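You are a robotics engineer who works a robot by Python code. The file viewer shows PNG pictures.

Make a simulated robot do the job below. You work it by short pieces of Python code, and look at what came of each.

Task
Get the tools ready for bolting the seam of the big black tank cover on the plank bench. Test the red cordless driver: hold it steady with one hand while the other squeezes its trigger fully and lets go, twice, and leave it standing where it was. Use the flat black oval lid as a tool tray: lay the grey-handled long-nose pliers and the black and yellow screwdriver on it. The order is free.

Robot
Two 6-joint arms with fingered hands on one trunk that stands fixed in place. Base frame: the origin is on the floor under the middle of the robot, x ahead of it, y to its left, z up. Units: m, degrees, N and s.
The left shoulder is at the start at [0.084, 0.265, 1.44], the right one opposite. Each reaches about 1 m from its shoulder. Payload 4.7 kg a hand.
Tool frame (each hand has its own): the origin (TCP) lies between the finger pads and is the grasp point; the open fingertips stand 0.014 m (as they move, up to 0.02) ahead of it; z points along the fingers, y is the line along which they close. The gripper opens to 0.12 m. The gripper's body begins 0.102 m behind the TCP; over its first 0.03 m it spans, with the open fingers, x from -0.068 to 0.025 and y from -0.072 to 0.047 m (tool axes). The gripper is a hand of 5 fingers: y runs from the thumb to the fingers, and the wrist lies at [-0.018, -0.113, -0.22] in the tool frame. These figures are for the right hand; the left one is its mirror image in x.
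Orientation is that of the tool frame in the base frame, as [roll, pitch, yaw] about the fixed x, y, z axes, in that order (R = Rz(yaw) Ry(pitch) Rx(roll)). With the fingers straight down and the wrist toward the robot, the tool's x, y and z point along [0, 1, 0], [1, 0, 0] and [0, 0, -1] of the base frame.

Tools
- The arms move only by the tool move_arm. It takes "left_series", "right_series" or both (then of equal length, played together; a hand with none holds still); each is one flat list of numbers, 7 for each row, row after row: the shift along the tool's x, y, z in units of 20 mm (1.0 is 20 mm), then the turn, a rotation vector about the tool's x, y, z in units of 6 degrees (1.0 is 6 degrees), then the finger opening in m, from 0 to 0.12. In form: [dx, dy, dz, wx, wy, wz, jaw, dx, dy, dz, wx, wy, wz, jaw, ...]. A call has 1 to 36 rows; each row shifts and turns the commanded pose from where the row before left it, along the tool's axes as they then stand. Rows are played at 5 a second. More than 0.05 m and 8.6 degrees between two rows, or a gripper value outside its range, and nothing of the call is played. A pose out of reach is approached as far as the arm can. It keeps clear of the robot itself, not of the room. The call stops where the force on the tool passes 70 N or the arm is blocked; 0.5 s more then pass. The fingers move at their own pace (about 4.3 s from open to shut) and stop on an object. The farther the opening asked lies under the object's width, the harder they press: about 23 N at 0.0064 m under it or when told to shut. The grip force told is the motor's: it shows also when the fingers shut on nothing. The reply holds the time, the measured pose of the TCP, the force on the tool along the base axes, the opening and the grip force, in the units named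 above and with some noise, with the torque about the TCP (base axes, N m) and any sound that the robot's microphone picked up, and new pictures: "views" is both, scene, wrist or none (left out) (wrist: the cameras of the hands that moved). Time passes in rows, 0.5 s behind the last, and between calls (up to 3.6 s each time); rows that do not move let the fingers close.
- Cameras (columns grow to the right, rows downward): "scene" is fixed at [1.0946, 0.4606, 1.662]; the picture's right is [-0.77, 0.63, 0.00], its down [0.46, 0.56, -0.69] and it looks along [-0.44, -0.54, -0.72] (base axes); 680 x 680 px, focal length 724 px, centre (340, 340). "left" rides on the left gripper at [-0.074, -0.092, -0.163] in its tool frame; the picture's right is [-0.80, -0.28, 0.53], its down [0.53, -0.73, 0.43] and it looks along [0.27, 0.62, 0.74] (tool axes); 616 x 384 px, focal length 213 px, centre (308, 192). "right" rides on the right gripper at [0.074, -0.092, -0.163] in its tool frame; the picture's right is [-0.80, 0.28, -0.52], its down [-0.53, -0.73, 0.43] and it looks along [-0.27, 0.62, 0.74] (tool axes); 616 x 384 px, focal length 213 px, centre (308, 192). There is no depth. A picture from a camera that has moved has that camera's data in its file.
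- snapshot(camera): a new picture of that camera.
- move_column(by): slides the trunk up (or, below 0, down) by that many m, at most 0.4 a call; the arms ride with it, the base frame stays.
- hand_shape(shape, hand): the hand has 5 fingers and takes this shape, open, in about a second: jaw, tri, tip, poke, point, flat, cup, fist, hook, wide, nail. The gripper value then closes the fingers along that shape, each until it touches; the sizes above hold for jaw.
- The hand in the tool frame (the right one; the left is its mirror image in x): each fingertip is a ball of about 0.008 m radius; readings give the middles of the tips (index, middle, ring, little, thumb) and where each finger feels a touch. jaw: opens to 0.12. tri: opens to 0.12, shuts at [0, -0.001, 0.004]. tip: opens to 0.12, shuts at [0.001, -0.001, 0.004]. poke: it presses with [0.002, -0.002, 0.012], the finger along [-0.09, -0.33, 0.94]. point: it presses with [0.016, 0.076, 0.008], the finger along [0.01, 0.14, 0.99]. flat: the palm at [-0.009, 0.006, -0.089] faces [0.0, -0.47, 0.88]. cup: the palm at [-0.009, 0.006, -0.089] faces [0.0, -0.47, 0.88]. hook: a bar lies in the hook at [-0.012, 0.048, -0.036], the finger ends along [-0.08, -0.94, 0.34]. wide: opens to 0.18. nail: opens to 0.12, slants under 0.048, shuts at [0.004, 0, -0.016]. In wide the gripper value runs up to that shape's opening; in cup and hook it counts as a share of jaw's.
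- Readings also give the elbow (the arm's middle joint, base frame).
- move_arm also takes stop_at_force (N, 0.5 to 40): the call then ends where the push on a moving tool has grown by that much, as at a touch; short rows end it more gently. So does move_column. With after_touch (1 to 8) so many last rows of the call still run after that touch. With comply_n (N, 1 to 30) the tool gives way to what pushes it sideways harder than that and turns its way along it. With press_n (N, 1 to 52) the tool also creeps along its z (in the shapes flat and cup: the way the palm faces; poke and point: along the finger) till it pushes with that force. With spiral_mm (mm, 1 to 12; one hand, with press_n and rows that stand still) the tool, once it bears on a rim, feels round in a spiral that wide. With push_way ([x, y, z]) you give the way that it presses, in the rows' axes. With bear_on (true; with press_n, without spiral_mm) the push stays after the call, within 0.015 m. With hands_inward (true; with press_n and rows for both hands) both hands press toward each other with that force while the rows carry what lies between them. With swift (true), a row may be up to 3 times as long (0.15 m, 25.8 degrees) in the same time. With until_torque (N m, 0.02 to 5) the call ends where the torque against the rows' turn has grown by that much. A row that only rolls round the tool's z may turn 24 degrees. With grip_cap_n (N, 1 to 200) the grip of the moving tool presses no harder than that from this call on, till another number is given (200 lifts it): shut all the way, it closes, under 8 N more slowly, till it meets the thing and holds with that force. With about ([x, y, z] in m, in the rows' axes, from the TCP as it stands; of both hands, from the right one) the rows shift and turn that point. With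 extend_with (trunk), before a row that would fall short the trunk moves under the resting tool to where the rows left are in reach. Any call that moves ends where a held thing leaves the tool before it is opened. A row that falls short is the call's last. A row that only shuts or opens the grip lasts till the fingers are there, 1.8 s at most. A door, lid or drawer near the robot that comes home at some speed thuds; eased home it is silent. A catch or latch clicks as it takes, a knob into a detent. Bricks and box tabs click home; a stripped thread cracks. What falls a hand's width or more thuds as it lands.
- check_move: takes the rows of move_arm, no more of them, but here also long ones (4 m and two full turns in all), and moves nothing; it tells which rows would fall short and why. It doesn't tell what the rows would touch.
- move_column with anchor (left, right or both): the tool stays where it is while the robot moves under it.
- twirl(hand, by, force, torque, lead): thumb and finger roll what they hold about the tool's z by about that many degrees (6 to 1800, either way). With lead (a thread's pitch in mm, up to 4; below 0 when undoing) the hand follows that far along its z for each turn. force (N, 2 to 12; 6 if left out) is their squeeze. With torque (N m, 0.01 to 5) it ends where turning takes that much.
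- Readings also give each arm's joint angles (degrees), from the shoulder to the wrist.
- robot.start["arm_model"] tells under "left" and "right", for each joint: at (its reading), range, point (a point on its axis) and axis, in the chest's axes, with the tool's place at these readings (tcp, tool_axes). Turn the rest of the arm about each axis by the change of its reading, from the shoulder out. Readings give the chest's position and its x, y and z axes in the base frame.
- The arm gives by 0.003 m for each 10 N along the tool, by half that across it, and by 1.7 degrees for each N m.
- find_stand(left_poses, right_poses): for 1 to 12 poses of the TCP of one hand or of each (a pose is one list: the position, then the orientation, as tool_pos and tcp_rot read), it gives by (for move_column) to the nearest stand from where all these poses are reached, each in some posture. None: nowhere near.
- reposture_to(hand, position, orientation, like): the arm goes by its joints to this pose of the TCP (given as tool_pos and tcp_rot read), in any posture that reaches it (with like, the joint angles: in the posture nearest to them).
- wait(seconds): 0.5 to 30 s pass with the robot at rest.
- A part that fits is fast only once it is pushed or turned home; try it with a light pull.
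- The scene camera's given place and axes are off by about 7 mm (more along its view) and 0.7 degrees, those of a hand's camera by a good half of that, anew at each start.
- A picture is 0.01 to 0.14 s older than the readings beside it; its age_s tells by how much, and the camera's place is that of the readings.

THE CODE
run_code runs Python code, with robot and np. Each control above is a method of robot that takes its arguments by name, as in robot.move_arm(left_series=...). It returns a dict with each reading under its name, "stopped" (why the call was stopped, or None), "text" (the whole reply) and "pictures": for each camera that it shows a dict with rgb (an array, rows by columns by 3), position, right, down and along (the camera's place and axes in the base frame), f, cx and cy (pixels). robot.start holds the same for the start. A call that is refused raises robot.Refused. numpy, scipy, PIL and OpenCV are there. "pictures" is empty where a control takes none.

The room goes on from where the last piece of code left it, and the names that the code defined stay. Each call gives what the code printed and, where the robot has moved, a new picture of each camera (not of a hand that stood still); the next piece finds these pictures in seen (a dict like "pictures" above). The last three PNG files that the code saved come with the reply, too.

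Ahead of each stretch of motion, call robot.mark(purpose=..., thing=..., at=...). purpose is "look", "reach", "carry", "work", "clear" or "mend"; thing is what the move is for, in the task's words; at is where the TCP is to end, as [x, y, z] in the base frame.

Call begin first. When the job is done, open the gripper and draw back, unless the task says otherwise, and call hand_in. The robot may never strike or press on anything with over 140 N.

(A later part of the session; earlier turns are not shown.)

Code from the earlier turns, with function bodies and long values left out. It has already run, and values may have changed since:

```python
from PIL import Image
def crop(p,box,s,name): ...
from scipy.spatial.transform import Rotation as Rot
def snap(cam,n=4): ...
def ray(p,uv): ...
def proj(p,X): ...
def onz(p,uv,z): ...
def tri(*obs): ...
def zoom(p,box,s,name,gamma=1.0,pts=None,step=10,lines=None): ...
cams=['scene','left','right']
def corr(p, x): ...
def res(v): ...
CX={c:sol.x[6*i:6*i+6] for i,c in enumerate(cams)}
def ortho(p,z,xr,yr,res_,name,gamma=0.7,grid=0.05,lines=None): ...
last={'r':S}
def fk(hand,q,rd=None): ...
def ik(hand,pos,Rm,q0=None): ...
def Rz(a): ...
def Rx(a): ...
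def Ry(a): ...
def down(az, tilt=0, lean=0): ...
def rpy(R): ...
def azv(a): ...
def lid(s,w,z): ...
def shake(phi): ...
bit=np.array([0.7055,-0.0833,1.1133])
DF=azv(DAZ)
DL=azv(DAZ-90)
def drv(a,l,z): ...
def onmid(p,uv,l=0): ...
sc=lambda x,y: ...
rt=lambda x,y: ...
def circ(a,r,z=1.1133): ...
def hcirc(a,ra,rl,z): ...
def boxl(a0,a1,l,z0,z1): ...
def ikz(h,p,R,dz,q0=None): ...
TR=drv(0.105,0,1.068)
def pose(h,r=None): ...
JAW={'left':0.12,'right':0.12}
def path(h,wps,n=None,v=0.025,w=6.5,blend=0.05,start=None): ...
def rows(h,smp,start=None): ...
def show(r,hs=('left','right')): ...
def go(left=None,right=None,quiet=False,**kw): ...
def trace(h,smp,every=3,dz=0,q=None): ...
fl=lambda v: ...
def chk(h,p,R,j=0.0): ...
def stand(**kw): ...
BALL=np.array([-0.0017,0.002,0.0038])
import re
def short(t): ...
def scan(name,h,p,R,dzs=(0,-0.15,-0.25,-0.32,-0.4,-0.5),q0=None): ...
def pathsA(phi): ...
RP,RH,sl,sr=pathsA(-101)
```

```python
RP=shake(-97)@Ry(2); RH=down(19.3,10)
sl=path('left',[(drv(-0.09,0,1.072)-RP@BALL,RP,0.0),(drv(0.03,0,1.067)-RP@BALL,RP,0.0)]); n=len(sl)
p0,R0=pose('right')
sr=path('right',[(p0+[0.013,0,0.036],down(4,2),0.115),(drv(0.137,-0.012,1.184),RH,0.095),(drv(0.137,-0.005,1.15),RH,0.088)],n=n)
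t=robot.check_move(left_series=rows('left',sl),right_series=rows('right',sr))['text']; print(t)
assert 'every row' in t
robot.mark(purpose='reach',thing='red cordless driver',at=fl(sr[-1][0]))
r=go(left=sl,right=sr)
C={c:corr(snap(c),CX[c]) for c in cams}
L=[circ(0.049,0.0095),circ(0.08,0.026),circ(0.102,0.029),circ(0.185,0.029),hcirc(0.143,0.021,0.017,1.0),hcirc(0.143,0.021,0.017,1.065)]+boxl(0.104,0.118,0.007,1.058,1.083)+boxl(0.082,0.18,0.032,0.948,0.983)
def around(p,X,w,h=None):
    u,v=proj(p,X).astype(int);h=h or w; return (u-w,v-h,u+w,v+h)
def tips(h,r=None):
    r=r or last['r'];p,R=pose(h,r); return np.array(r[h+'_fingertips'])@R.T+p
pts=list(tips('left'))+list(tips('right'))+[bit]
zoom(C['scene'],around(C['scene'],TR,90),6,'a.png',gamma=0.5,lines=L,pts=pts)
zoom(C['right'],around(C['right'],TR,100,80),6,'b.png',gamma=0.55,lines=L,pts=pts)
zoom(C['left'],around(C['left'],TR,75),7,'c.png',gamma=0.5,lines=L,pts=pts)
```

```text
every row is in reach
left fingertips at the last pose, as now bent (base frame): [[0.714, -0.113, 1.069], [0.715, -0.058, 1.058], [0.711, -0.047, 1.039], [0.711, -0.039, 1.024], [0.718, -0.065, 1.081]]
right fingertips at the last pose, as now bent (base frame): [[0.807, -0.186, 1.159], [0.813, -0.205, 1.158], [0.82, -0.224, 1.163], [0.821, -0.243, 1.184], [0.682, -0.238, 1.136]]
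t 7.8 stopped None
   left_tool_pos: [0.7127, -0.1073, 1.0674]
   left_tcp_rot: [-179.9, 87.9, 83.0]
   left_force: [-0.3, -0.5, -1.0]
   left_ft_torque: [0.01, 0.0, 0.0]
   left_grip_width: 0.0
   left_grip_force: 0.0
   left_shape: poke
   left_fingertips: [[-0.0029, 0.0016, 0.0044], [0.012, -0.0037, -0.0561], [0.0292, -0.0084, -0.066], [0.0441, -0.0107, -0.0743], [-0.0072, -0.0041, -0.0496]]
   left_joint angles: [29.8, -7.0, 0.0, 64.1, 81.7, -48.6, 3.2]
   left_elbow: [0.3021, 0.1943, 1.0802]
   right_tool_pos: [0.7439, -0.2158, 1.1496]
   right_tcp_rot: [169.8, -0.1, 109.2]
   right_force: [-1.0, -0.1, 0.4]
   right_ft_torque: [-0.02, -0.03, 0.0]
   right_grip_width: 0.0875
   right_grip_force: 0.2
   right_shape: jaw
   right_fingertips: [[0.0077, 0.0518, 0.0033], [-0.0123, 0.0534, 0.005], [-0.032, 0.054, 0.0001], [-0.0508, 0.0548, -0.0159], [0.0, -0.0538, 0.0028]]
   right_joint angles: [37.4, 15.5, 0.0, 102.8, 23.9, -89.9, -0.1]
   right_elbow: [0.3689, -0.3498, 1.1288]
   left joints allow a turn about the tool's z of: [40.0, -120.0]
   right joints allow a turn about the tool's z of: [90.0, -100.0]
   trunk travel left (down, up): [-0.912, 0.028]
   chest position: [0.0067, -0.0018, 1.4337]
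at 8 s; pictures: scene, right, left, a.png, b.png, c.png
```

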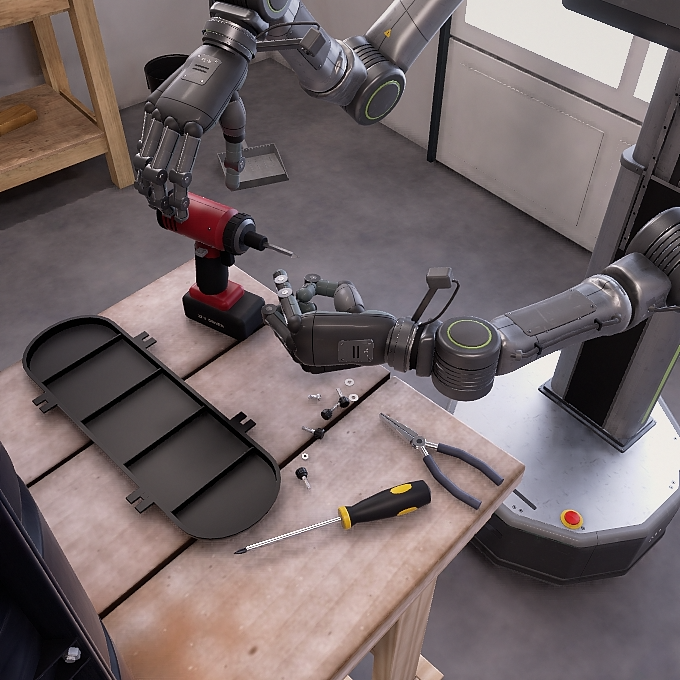

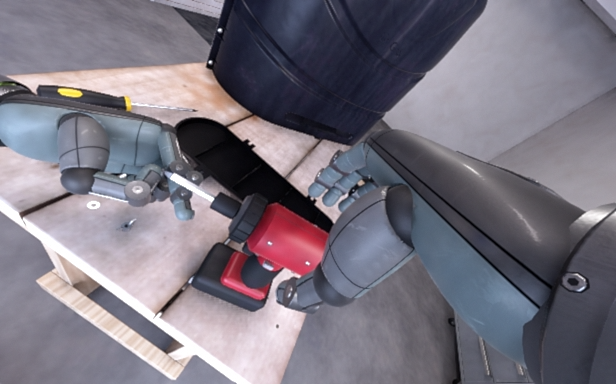

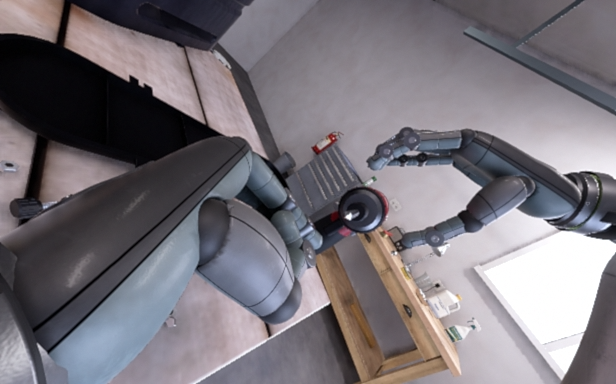

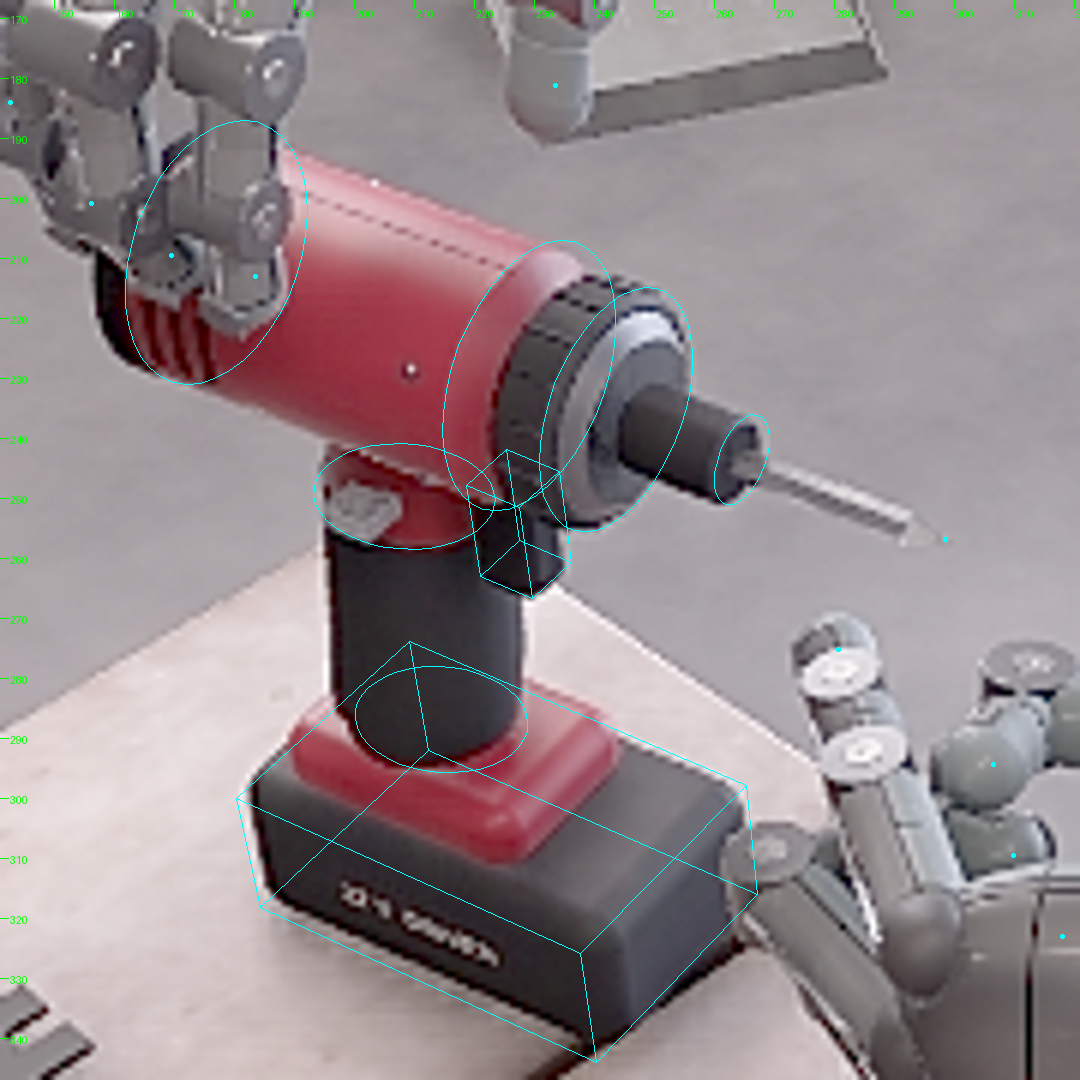

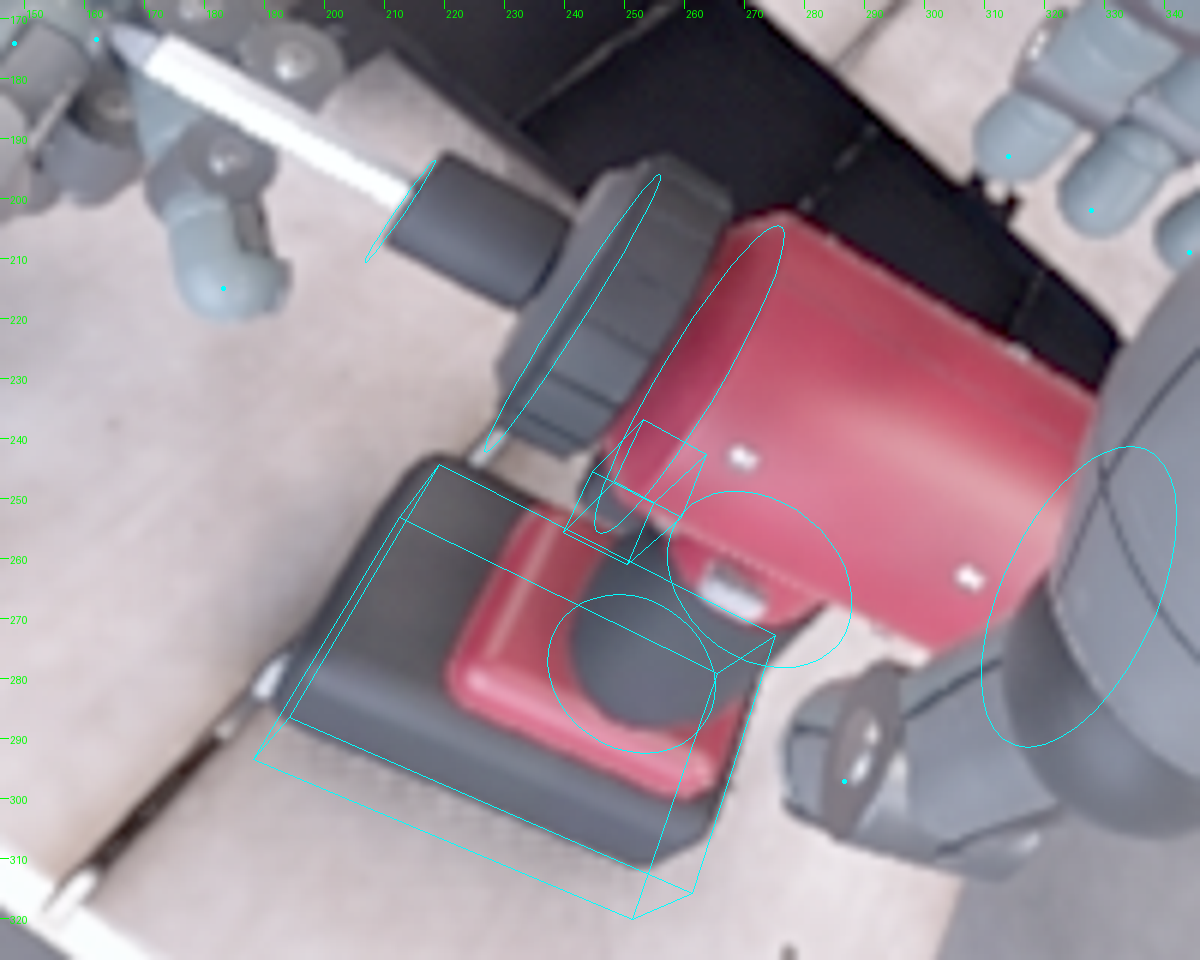

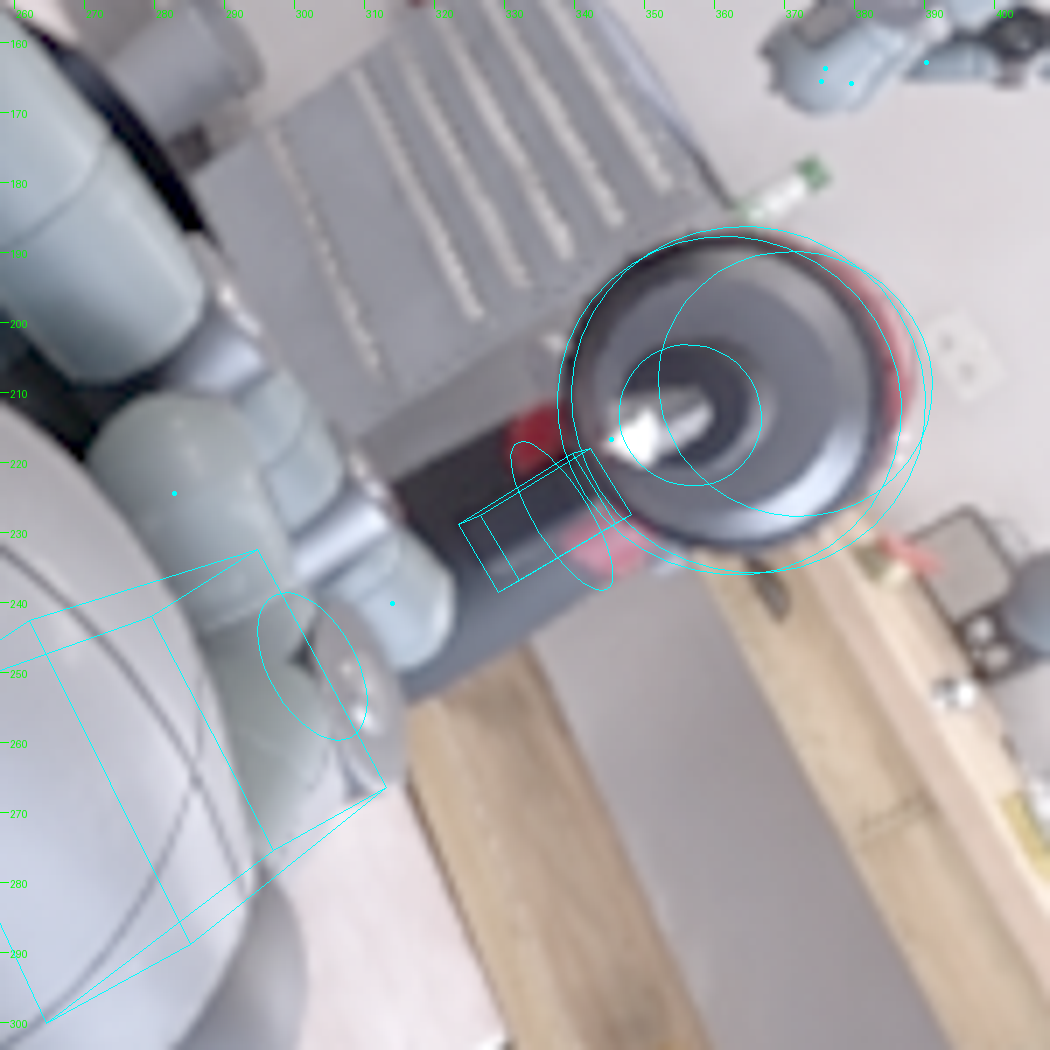

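```python
b=around(C['scene'],TR,90)
X=tri((C['scene'],(b[0]+1030/6,b[1]+662/6)),(C['right'],(138,190)));print('thumb joint top',X,(X[0]-bit)@DL,-(X[0]-bit)@DF)
b2=around(C['right'],TR,100,80)
for s_,r_ in(((840,670),(225,160)),((862,750),(290,62))):
    X=tri((C['scene'],(b[0]+s_[0]/6,b[1]+s_[1]/6)),(C['right'],(b2[0]+r_[0]/6,b2[1]+r_[1]/6)));print('index joint top',X,(X[0]-bit)@DL,-(X[0]-bit)@DF)
G=drv(0.137,0.0015,1.1138)-RH@[0,0,0.004]
robot.mark(purpose='reach',thing='red cordless driver',at=fl(G))
sr=path('right',[(G,RH,0.07)],n=6)
sr+=[(G,RH,j) for j in(0.064,0.058,0.053,0.048,0.048,0.048)]
r=go(right=sr)
```

```text
thumb joint top (array([ 0.6941, -0.0727,  1.0822]), [[-0.3, 0.0], [-0.5, -0.0]]) -0.0072558782852886194 -0.013772154163712962
index joint top (array([ 0.7244, -0.0957,  1.0814]), [[0.1, 0.0], [0.1, 0.0]]) 0.013739459515279098 0.017949853821911964
index joint top (array([ 0.7405, -0.0795,  1.0819]), [[-6.4, -1.0], [-7.8, -0.7]]) 0.03428898799772331 0.007981560128946541
t 12.4 stopped None
   right_tool_pos: [0.7517, -0.2128, 1.1208]
   right_tcp_rot: [170.3, 0.1, 109.3]
   right_force: [-1.6, 0.2, 1.1]
   right_mean force: [-0.7, -0.39, -0.01]
   right_ft_torque: [-0.01, 0.03, -0.01]
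   right_grip_width: 0.0489
   right_grip_force: 3.3
   right_shape: jaw
   right_fingertips: [[0.0073, 0.034, 0.005], [-0.013, 0.035, 0.0049], [-0.0319, 0.0341, -0.0008], [-0.0507, 0.0307, -0.0149], [-0.0001, -0.0338, 0.0033]]
   right_touch: [[0.0066, 0.0273, 0.0033], [-0.0127, 0.0274, 0.0041], [-0.0329, 0.0269, 0.0021], -, [-0.0009, -0.0259, 0.005]]
   right_joint angles: [35.9, 13.8, 0.0, 99.7, 22.2, -86.4, -2.5]
   right_elbow: [0.3608, -0.3368, 1.1205]
   right joints allow a turn about the tool's z of: [90.0, -100.0]
   trunk travel left (down, up): [-0.912, 0.028]
   chest position: [0.0065, -0.0018, 1.4338]
at 12 s; pictures: scene, right
```

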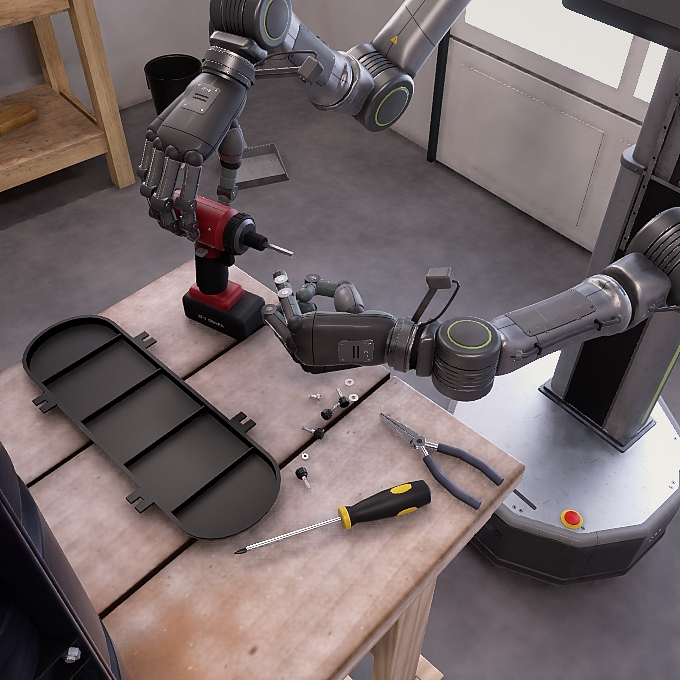

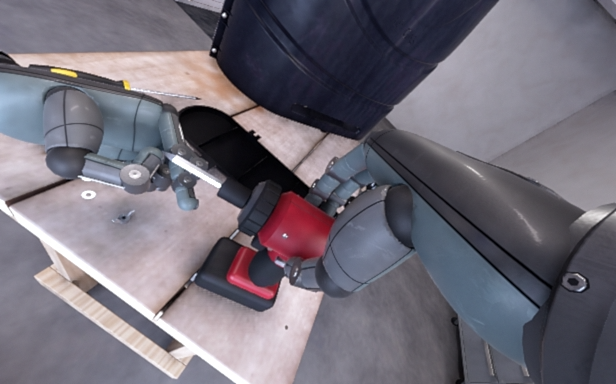

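```python
BALL=np.array([-0.0027,0.0017,0.0043])
T0=drv(0.089,0.002,1.0705)-RP@BALL
robot.mark(purpose='reach',thing='trigger of the red cordless driver',at=fl(T0))
sl=path('left',[(T0,RP,0.0)],n=7); sl+=[sl[-1]]*2
r=go(left=sl,right=[0,0,0,0,0,0,0.039]*9)
C={c:corr(snap(c),CX[c]) for c in cams}
pts=list(tips('left'))+list(tips('right'))+[bit]
def loc(X): X=np.array(X); return np.round([-(X-bit)@DF,(X-bit)@DL,X[2]],4)
print('ball',loc(tips('left')[0]))
zoom(C['scene'],around(C['scene'],TR,70),7,'a.png',gamma=0.5,pts=pts)
zoom(C['right'],around(C['right'],TR,70,60),7,'b.png',gamma=0.55,pts=pts)
zoom(C['left'],around(C['left'],TR,50),9,'c.png',gamma=0.5,pts=pts)
```

```text
t 14.4 stopped None
   left_tool_pos: [0.7374, -0.1649, 1.0677]
   left_tcp_rot: [-179.9, 87.9, 83.0]
   left_force: [0.3, -0.5, 0.4]
   left_mean force: [0.0, -0.36, -0.3]
   left_ft_torque: [0.03, 0.0, -0.02]
   left_grip_width: 0.0
   left_grip_force: 0.1
   left_shape: poke
   left_fingertips: [[-0.0029, 0.0016, 0.0044], [0.012, -0.0037, -0.0561], [0.0292, -0.0084, -0.066], [0.0441, -0.0107, -0.0743], [-0.0072, -0.0041, -0.0496]]
   left_joint angles: [36.7, -10.0, 0.0, 52.1, 85.8, -43.9, -4.1]
   left_elbow: [0.3361, 0.1618, 1.1079]
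   right_tool_pos: [0.7515, -0.2128, 1.1204]
   right_tcp_rot: [170.3, 0.1, 109.5]
   right_force: [-1.5, 0.3, 0.5]
   right_mean force: [-1.78, 0.13, 0.52]
   right_ft_torque: [-0.07, 0.09, 0.12]
   right_grip_width: 0.0454
   right_grip_force: 23.3
   right_shape: jaw
   right_fingertips: [[0.007, 0.0334, 0.0045], [-0.014, 0.0325, 0.0044], [-0.0322, 0.0333, 0.0004], [-0.0519, 0.0296, -0.0143], [-0.0004, -0.0321, 0.0024]]
   right_touch: [[0.0073, 0.0276, 0.0032], [-0.0145, 0.0265, 0.0044], [-0.0332, 0.0272, 0.0015], -, [0.0004, -0.0255, 0.0039]]
   right_joint angles: [35.9, 13.8, 0.0, 99.7, 22.3, -86.5, -2.6]
   right_elbow: [0.3608, -0.3368, 1.1205]
   left joints allow a turn about the tool's z of: [20.0, -100.0]
   right joints allow a turn about the tool's z of: [90.0, -100.0]
   trunk travel left (down, up): [-0.912, 0.028]
   chest position: [0.0067, -0.002, 1.4337]
ball [0.0923 0.0026 1.0704]
at 14 s; pictures: scene, left, a.png, b.png, c.png
```

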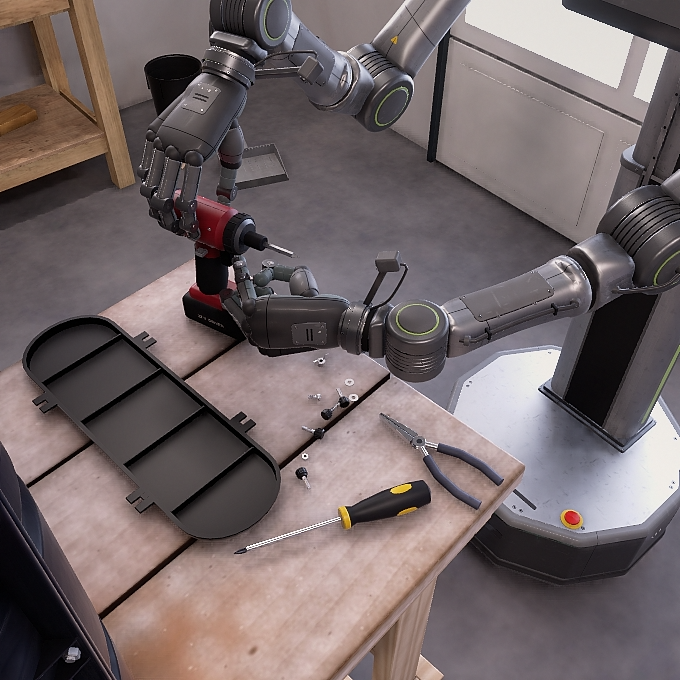

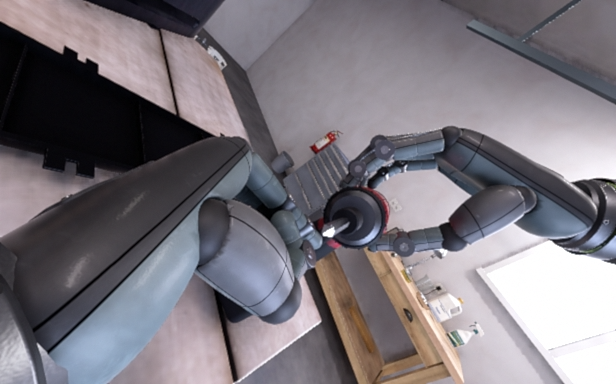

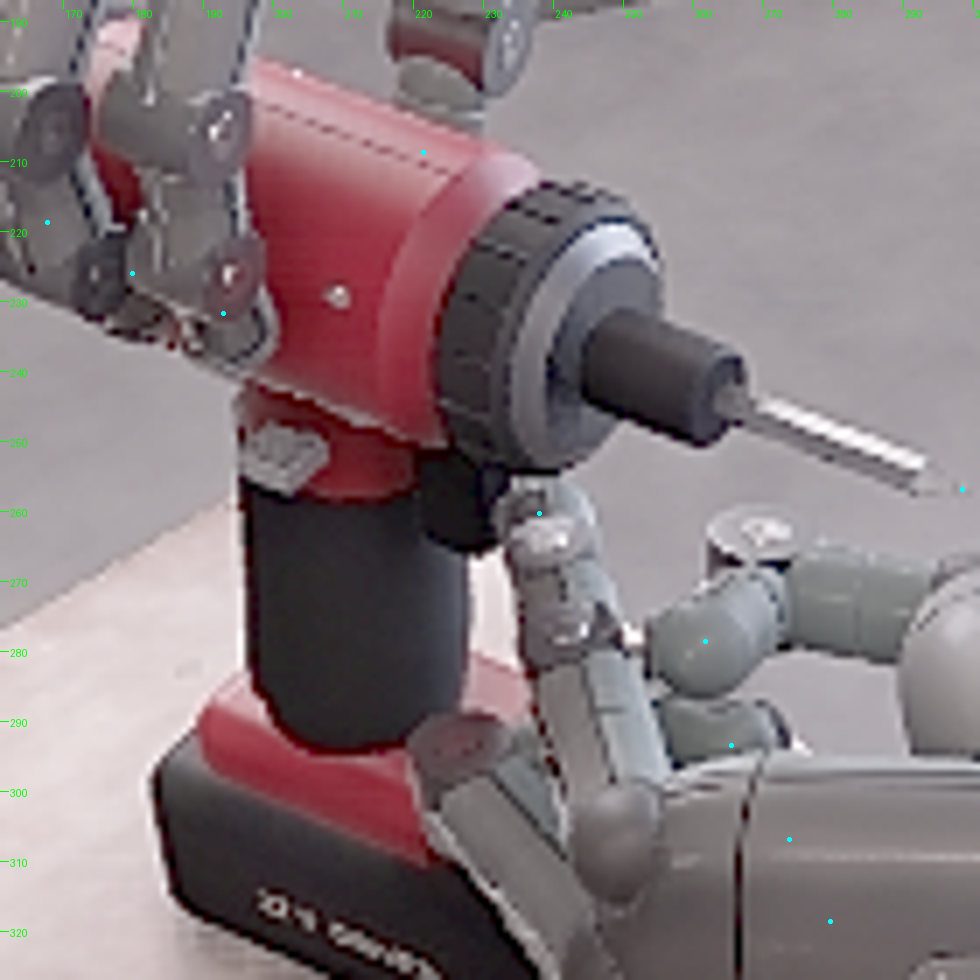

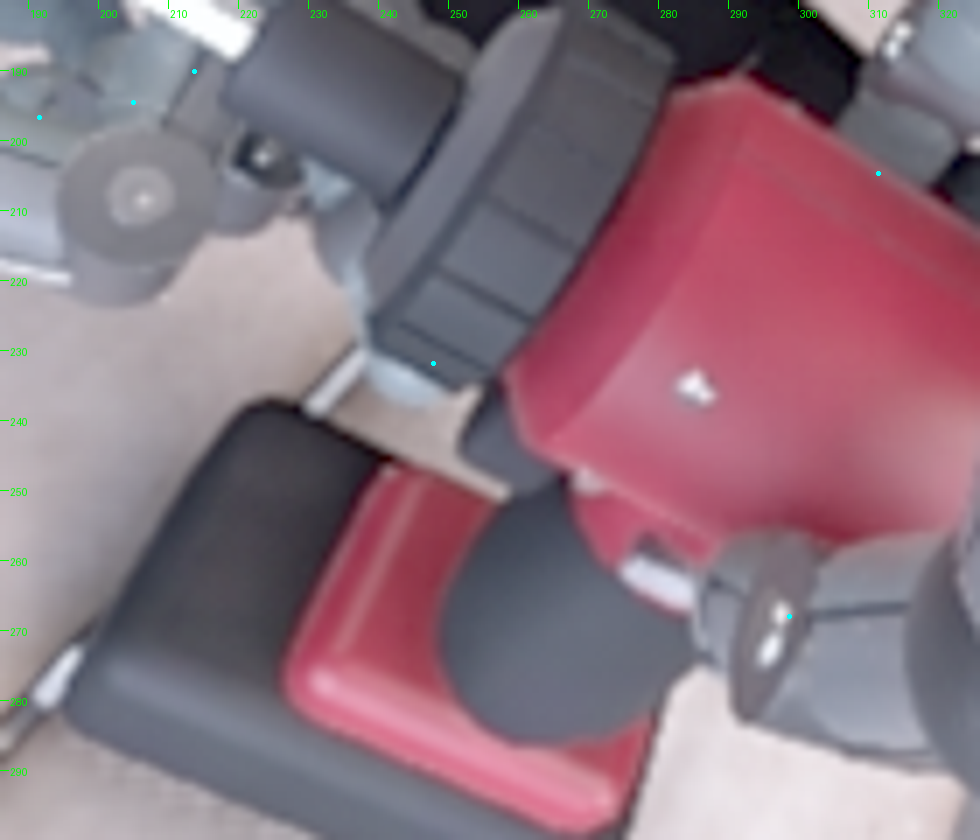

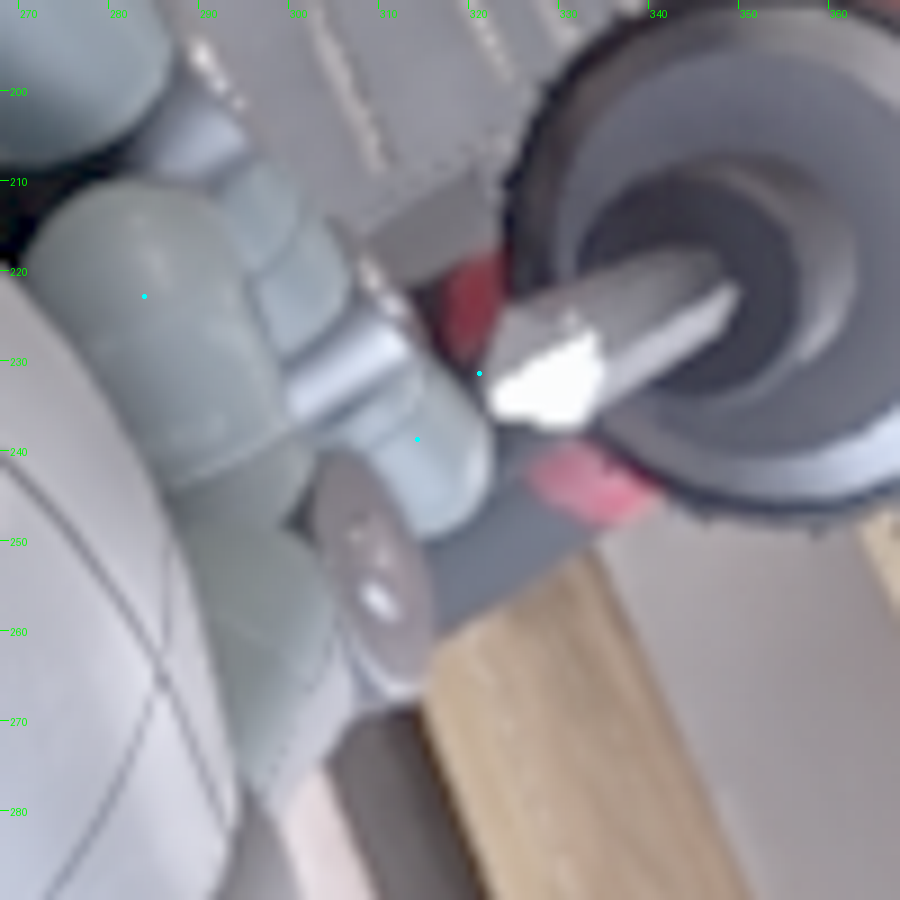

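```python
def step(h,vec,n=1,j=None,R=None):
    R=pose(h)[1] if R is None else R
    return (list(R.T@np.array(vec)/n/0.02)+[0,0,0,JAW[h] if j is None else j])*n
def rep(r):
    f=np.array(r.get('left_mean force',r['left_force']));g=np.array(r.get('right_mean force',r['right_force']))
    print('t',r['t'],r['stopped'],'ball',loc(tips('left',r)[0]),'F left(along,lat,z)',np.round([f@DF,f@DL,f[2]],1),'F right',np.round([g@DF,g@DL,g[2]],1),'right tcp',loc(r['right_tool_pos']),'tip',r['left_fingertips'][0],'touch',r.get('left_touch'),[l for l in r['text'].split('\n') if 'sound' in l or 'heard' in l])
robot.mark(purpose='work',thing='trigger of the red cordless driver',at=fl(drv(0.108,0.002,1.0705)-RP@BALL))
r=go(left=step('left',-DF*0.018,12),stop_at_force=12); rep(r)
D={c:corr(snap(c,3),CX[c]) for c in cams}
zoom(D['scene'],around(D['scene'],TR,70),7,'a.png',gamma=0.5,pts=[bit])
zoom(D['right'],around(C['right'],TR,70,60),7,'b.png',gamma=0.55)
```

```text
t 17.5 stopped None
   left_tool_pos: [0.7426, -0.1759, 1.0669]
   left_tcp_rot: [177.2, 88.0, 80.1]
   left_force: [-4.1, 8.7, 2.5]
   left_ft_torque: [-0.07, -0.05, -0.06]
   left_grip_width: 0.0
   left_grip_force: 0.1
   left_shape: poke
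   left_fingertips: [[-0.0027, -0.0038, 0.0018], [0.012, -0.0037, -0.0561], [0.0292, -0.0084, -0.066], [0.0441, -0.0107, -0.0743], [-0.0072, -0.0041, -0.0496]]
   left_touch: [[-0.0068, 0.0002, 0.0117], -, -, -, -]
   left_joint angles: [38.9, -10.5, 0.0, 48.1, 88.4, -42.7, -7.2]
   left_elbow: [0.3486, 0.157, 1.1188]
   left joints allow a turn about the tool's z of: [20.0, -90.0]
   trunk travel left (down, up): [-0.912, 0.028]
   chest position: [0.0063, -0.0002, 1.4346]
   heard: click
t 17.5 None ball [9.9700e-02 2.0000e-04 1.0695e+00] F left(along,lat,z) [ 9.6 -1.   2.5] F right [-3.5 -0.5 -0.4] right tcp [1.3770e-01 7.0000e-04 1.1206e+00] tip [-0.0027, -0.0038, 0.0018] touch [[-0.0068, 0.0002, 0.0117], None, None, None, None] ['heard: click']
at 24 s; pictures: scene, left, a.png, b.png
```

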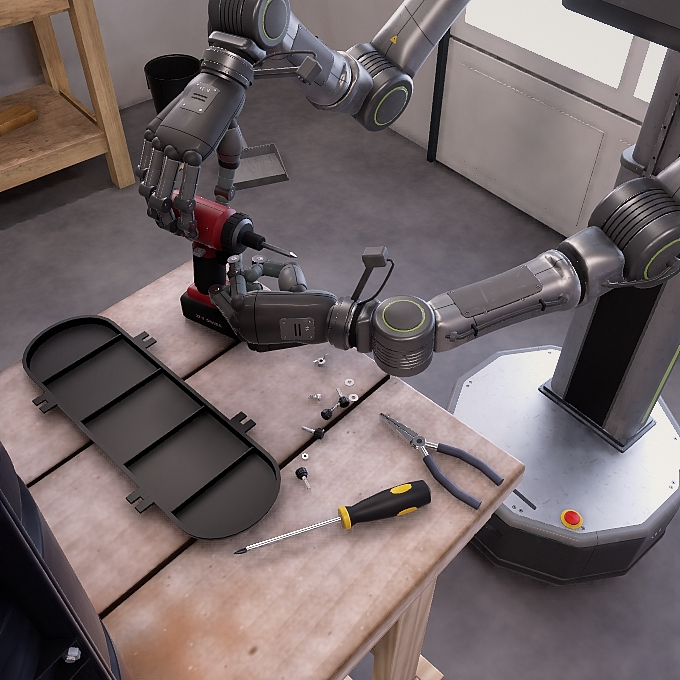

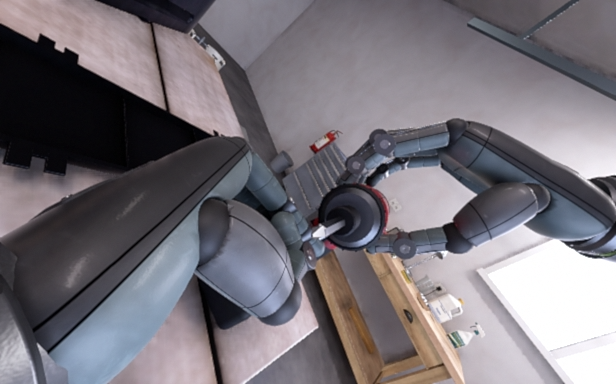

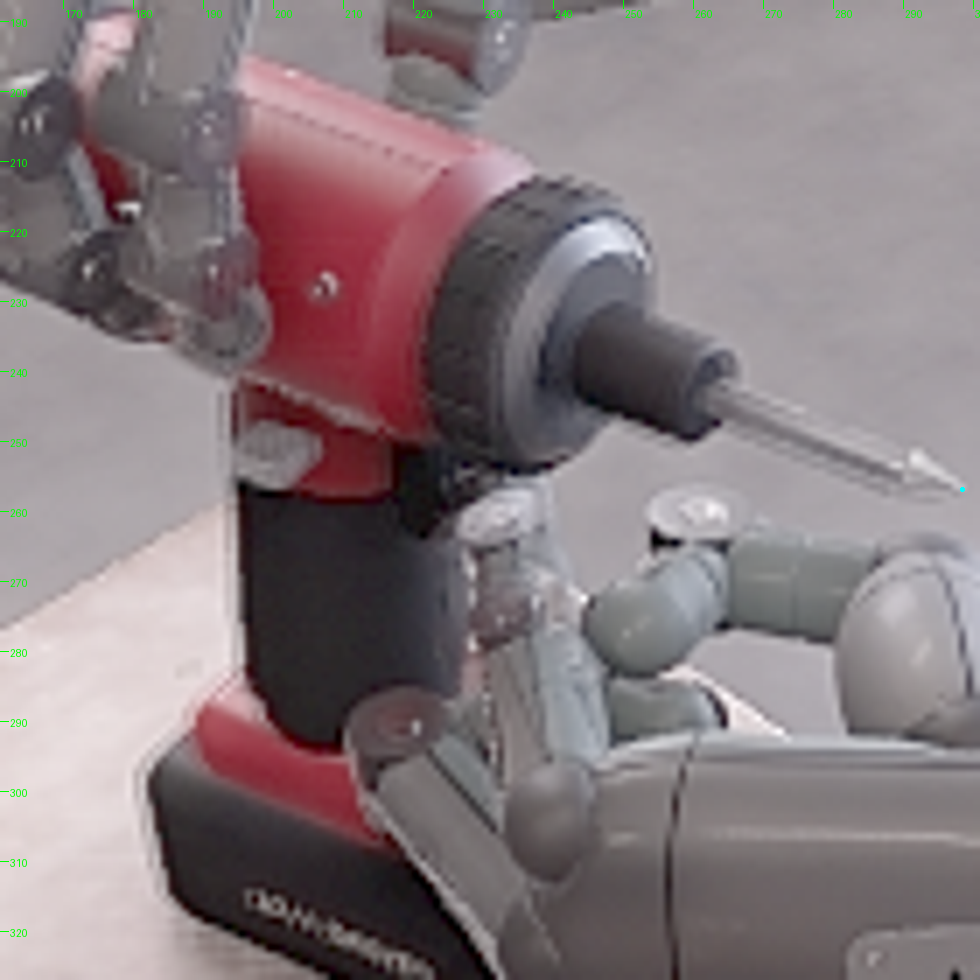

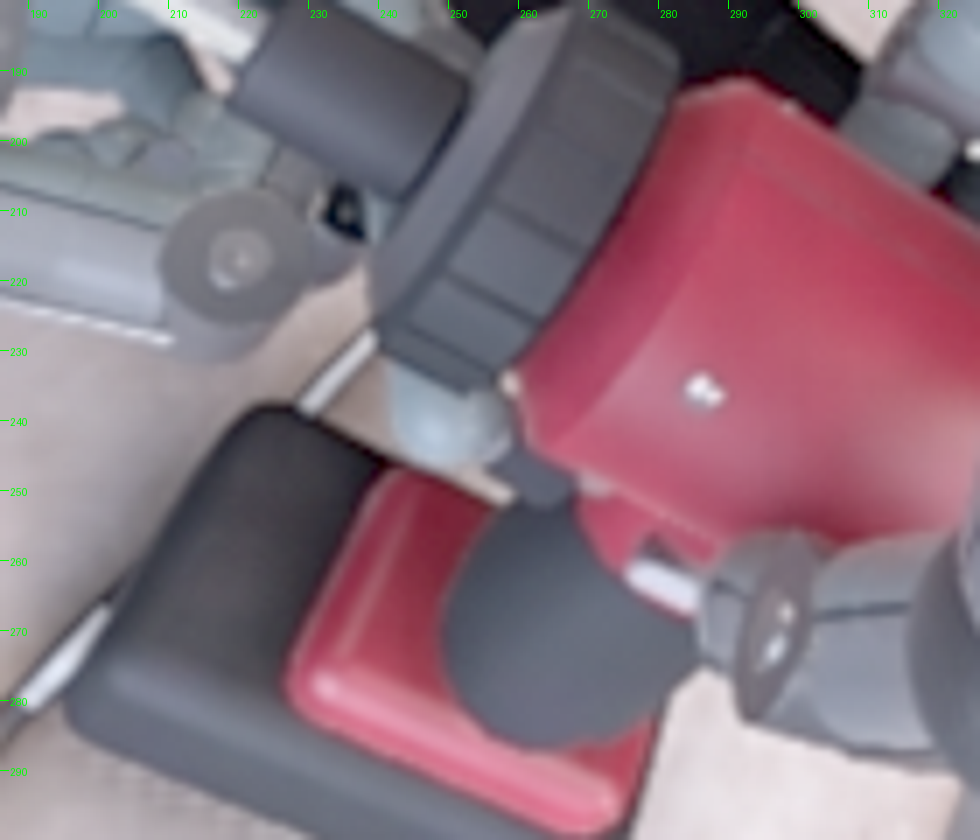

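```python
np.set_printoptions(suppress=True)
r=robot.snapshot(camera='right'); print(r['text']); 
if 'left_tool_pos' in r: last['r']=r; rep(r)
E={c:corr(seen[c],CX[c]) for c in seen}; E['right']=corr(r['pictures']['right'],CX['right'])
def side(ps,box,s,name,gamma=0.5):
    ims=[]
    for p in ps:
        zoom(p,box,s,'/tmp/_t.png',gamma=gamma); ims.append(np.array(Image.open('/tmp/_t.png')))
    Image.fromarray(np.concatenate(ims,1)).save(name)
side([C['right'],D['right'],E['right']],(232,222,282,272),10,'a.png')
side([C['scene'],E['scene']],(175,205,275,335),7,'b.png')
```

```text
taken
at 26 s; pictures: a.png, _t.png, b.png
```

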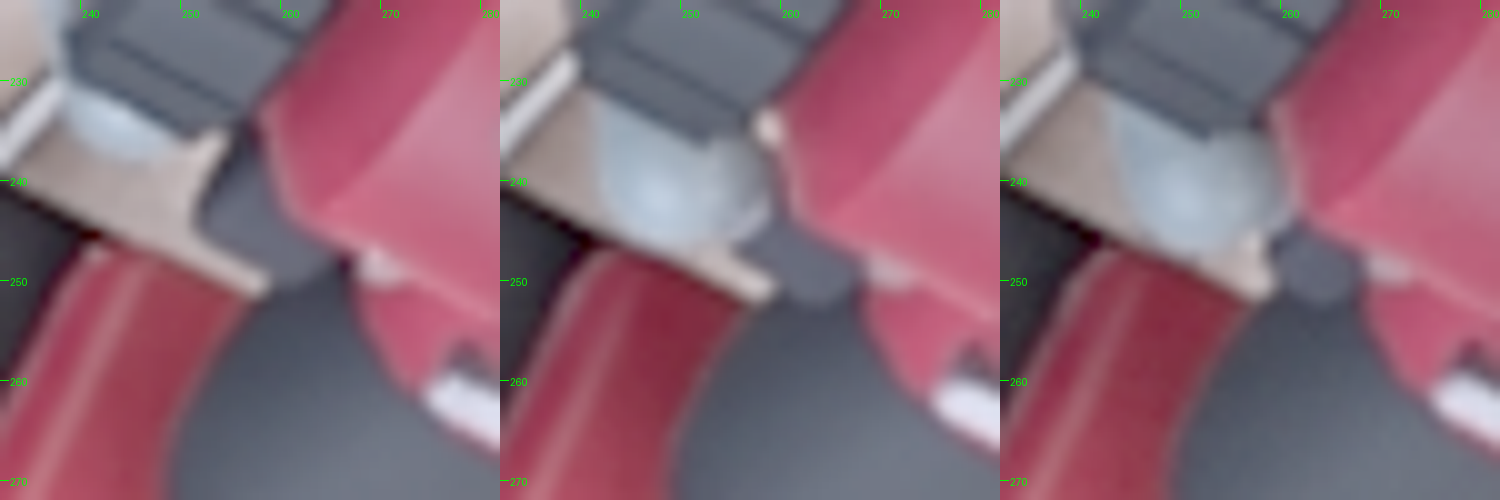

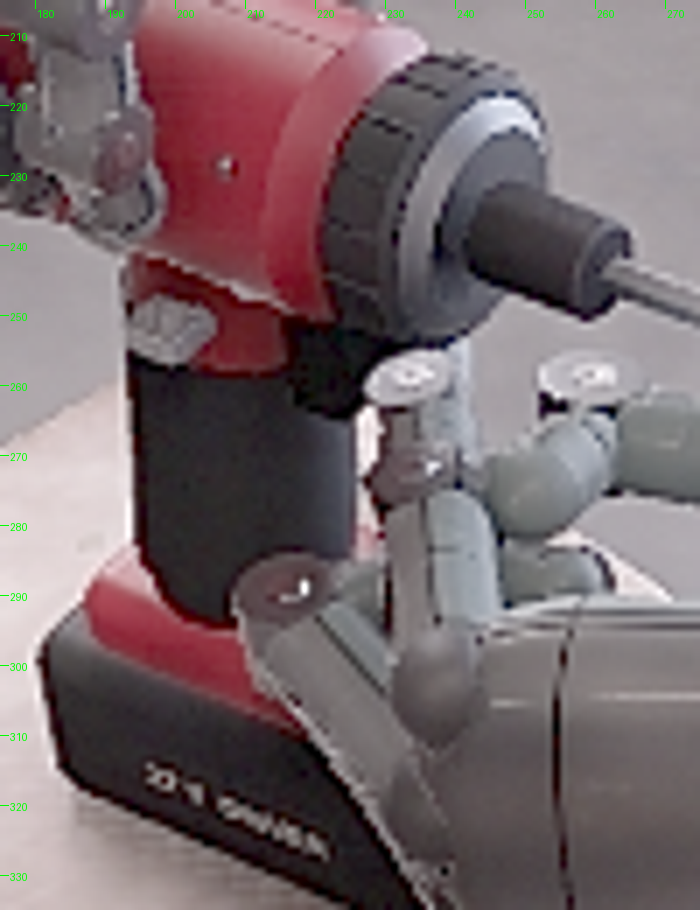

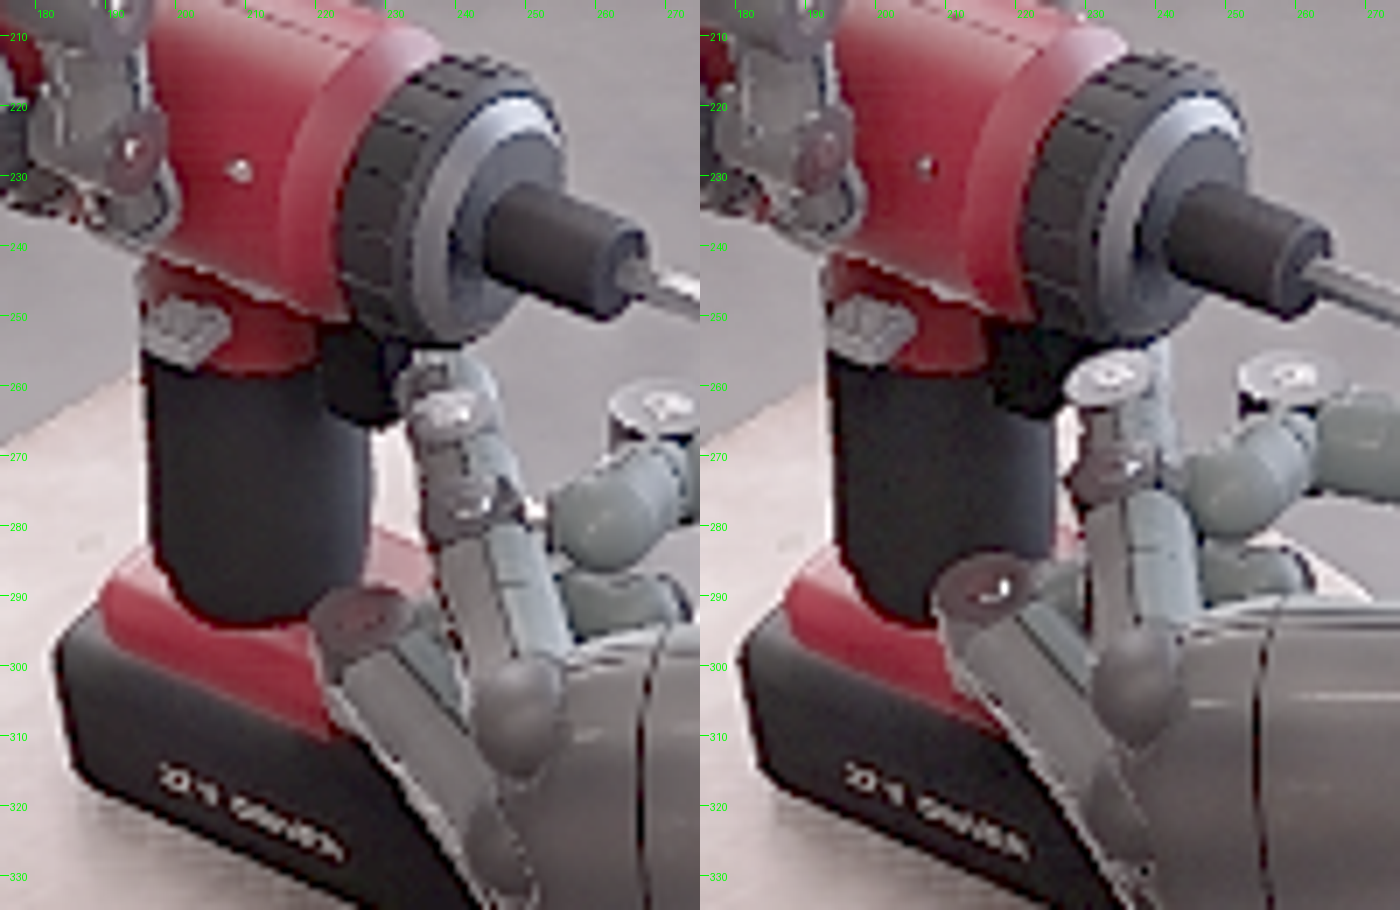

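```python
r=go(left=step('left',-DF*0.006+DL*0.003,4),stop_at_force=9,views='scene',quiet=True); rep(r); print(r['text'].split('\n')[-1])
F1={'scene':corr(r['pictures']['scene'],CX['scene']),'right':corr(robot.snapshot(camera='right')['pictures']['right'],CX['right'])}
T1=drv(0.088,0.004,1.0705)-RP@BALL
robot.mark(purpose='work',thing='trigger of the red cordless driver',at=fl(T1))
tot=DF*(0.025 if r['stopped'] is None else 0.023)-DL*0.001
r=go(left=step('left',tot,4)+step('left',[0,0,0],1),quiet=True); rep(r); print(r['text'].split('\n')[-1])
F2={c:corr(snap(c,2),CX[c]) for c in cams}
side([C['right'],F1['right'],F2['right']],(232,222,282,272),10,'a.png')
side([C['scene'],F1['scene'],F2['scene']],(175,205,275,335),5,'b.png')
```

```text
t 29.8 None ball [0.1034 0.0017 1.07  ] F left(along,lat,z) [5.8 2.8 0.5] F right [-5.7 -0.1  1.9] right tcp [0.1404 0.0017 1.1187] tip [-0.0038, -0.0078, -0.0003] touch [[-0.0074, -0.0057, 0.0099], None, None, None, None] []
chest axes: [[1.0, -0.0001, -0.0051], [0.0001, 1.0, 0.0009], [0.0051, -0.0009, 1.0]]
t 32.5 None ball [0.0886 0.0029 1.0701] F left(along,lat,z) [ 0.1  0.6 -0.5] F right [-3.6  1.4  1.5] right tcp [0.1387 0.0027 1.1205] tip [-0.003, 0.0006, 0.0034] touch None []
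chest axes: [[1.0, -0.0001, -0.0049], [0.0001, 1.0, 0.0014], [0.0049, -0.0014, 1.0]]
at 33 s; pictures: scene, left, a.png, _t.png, b.png
```

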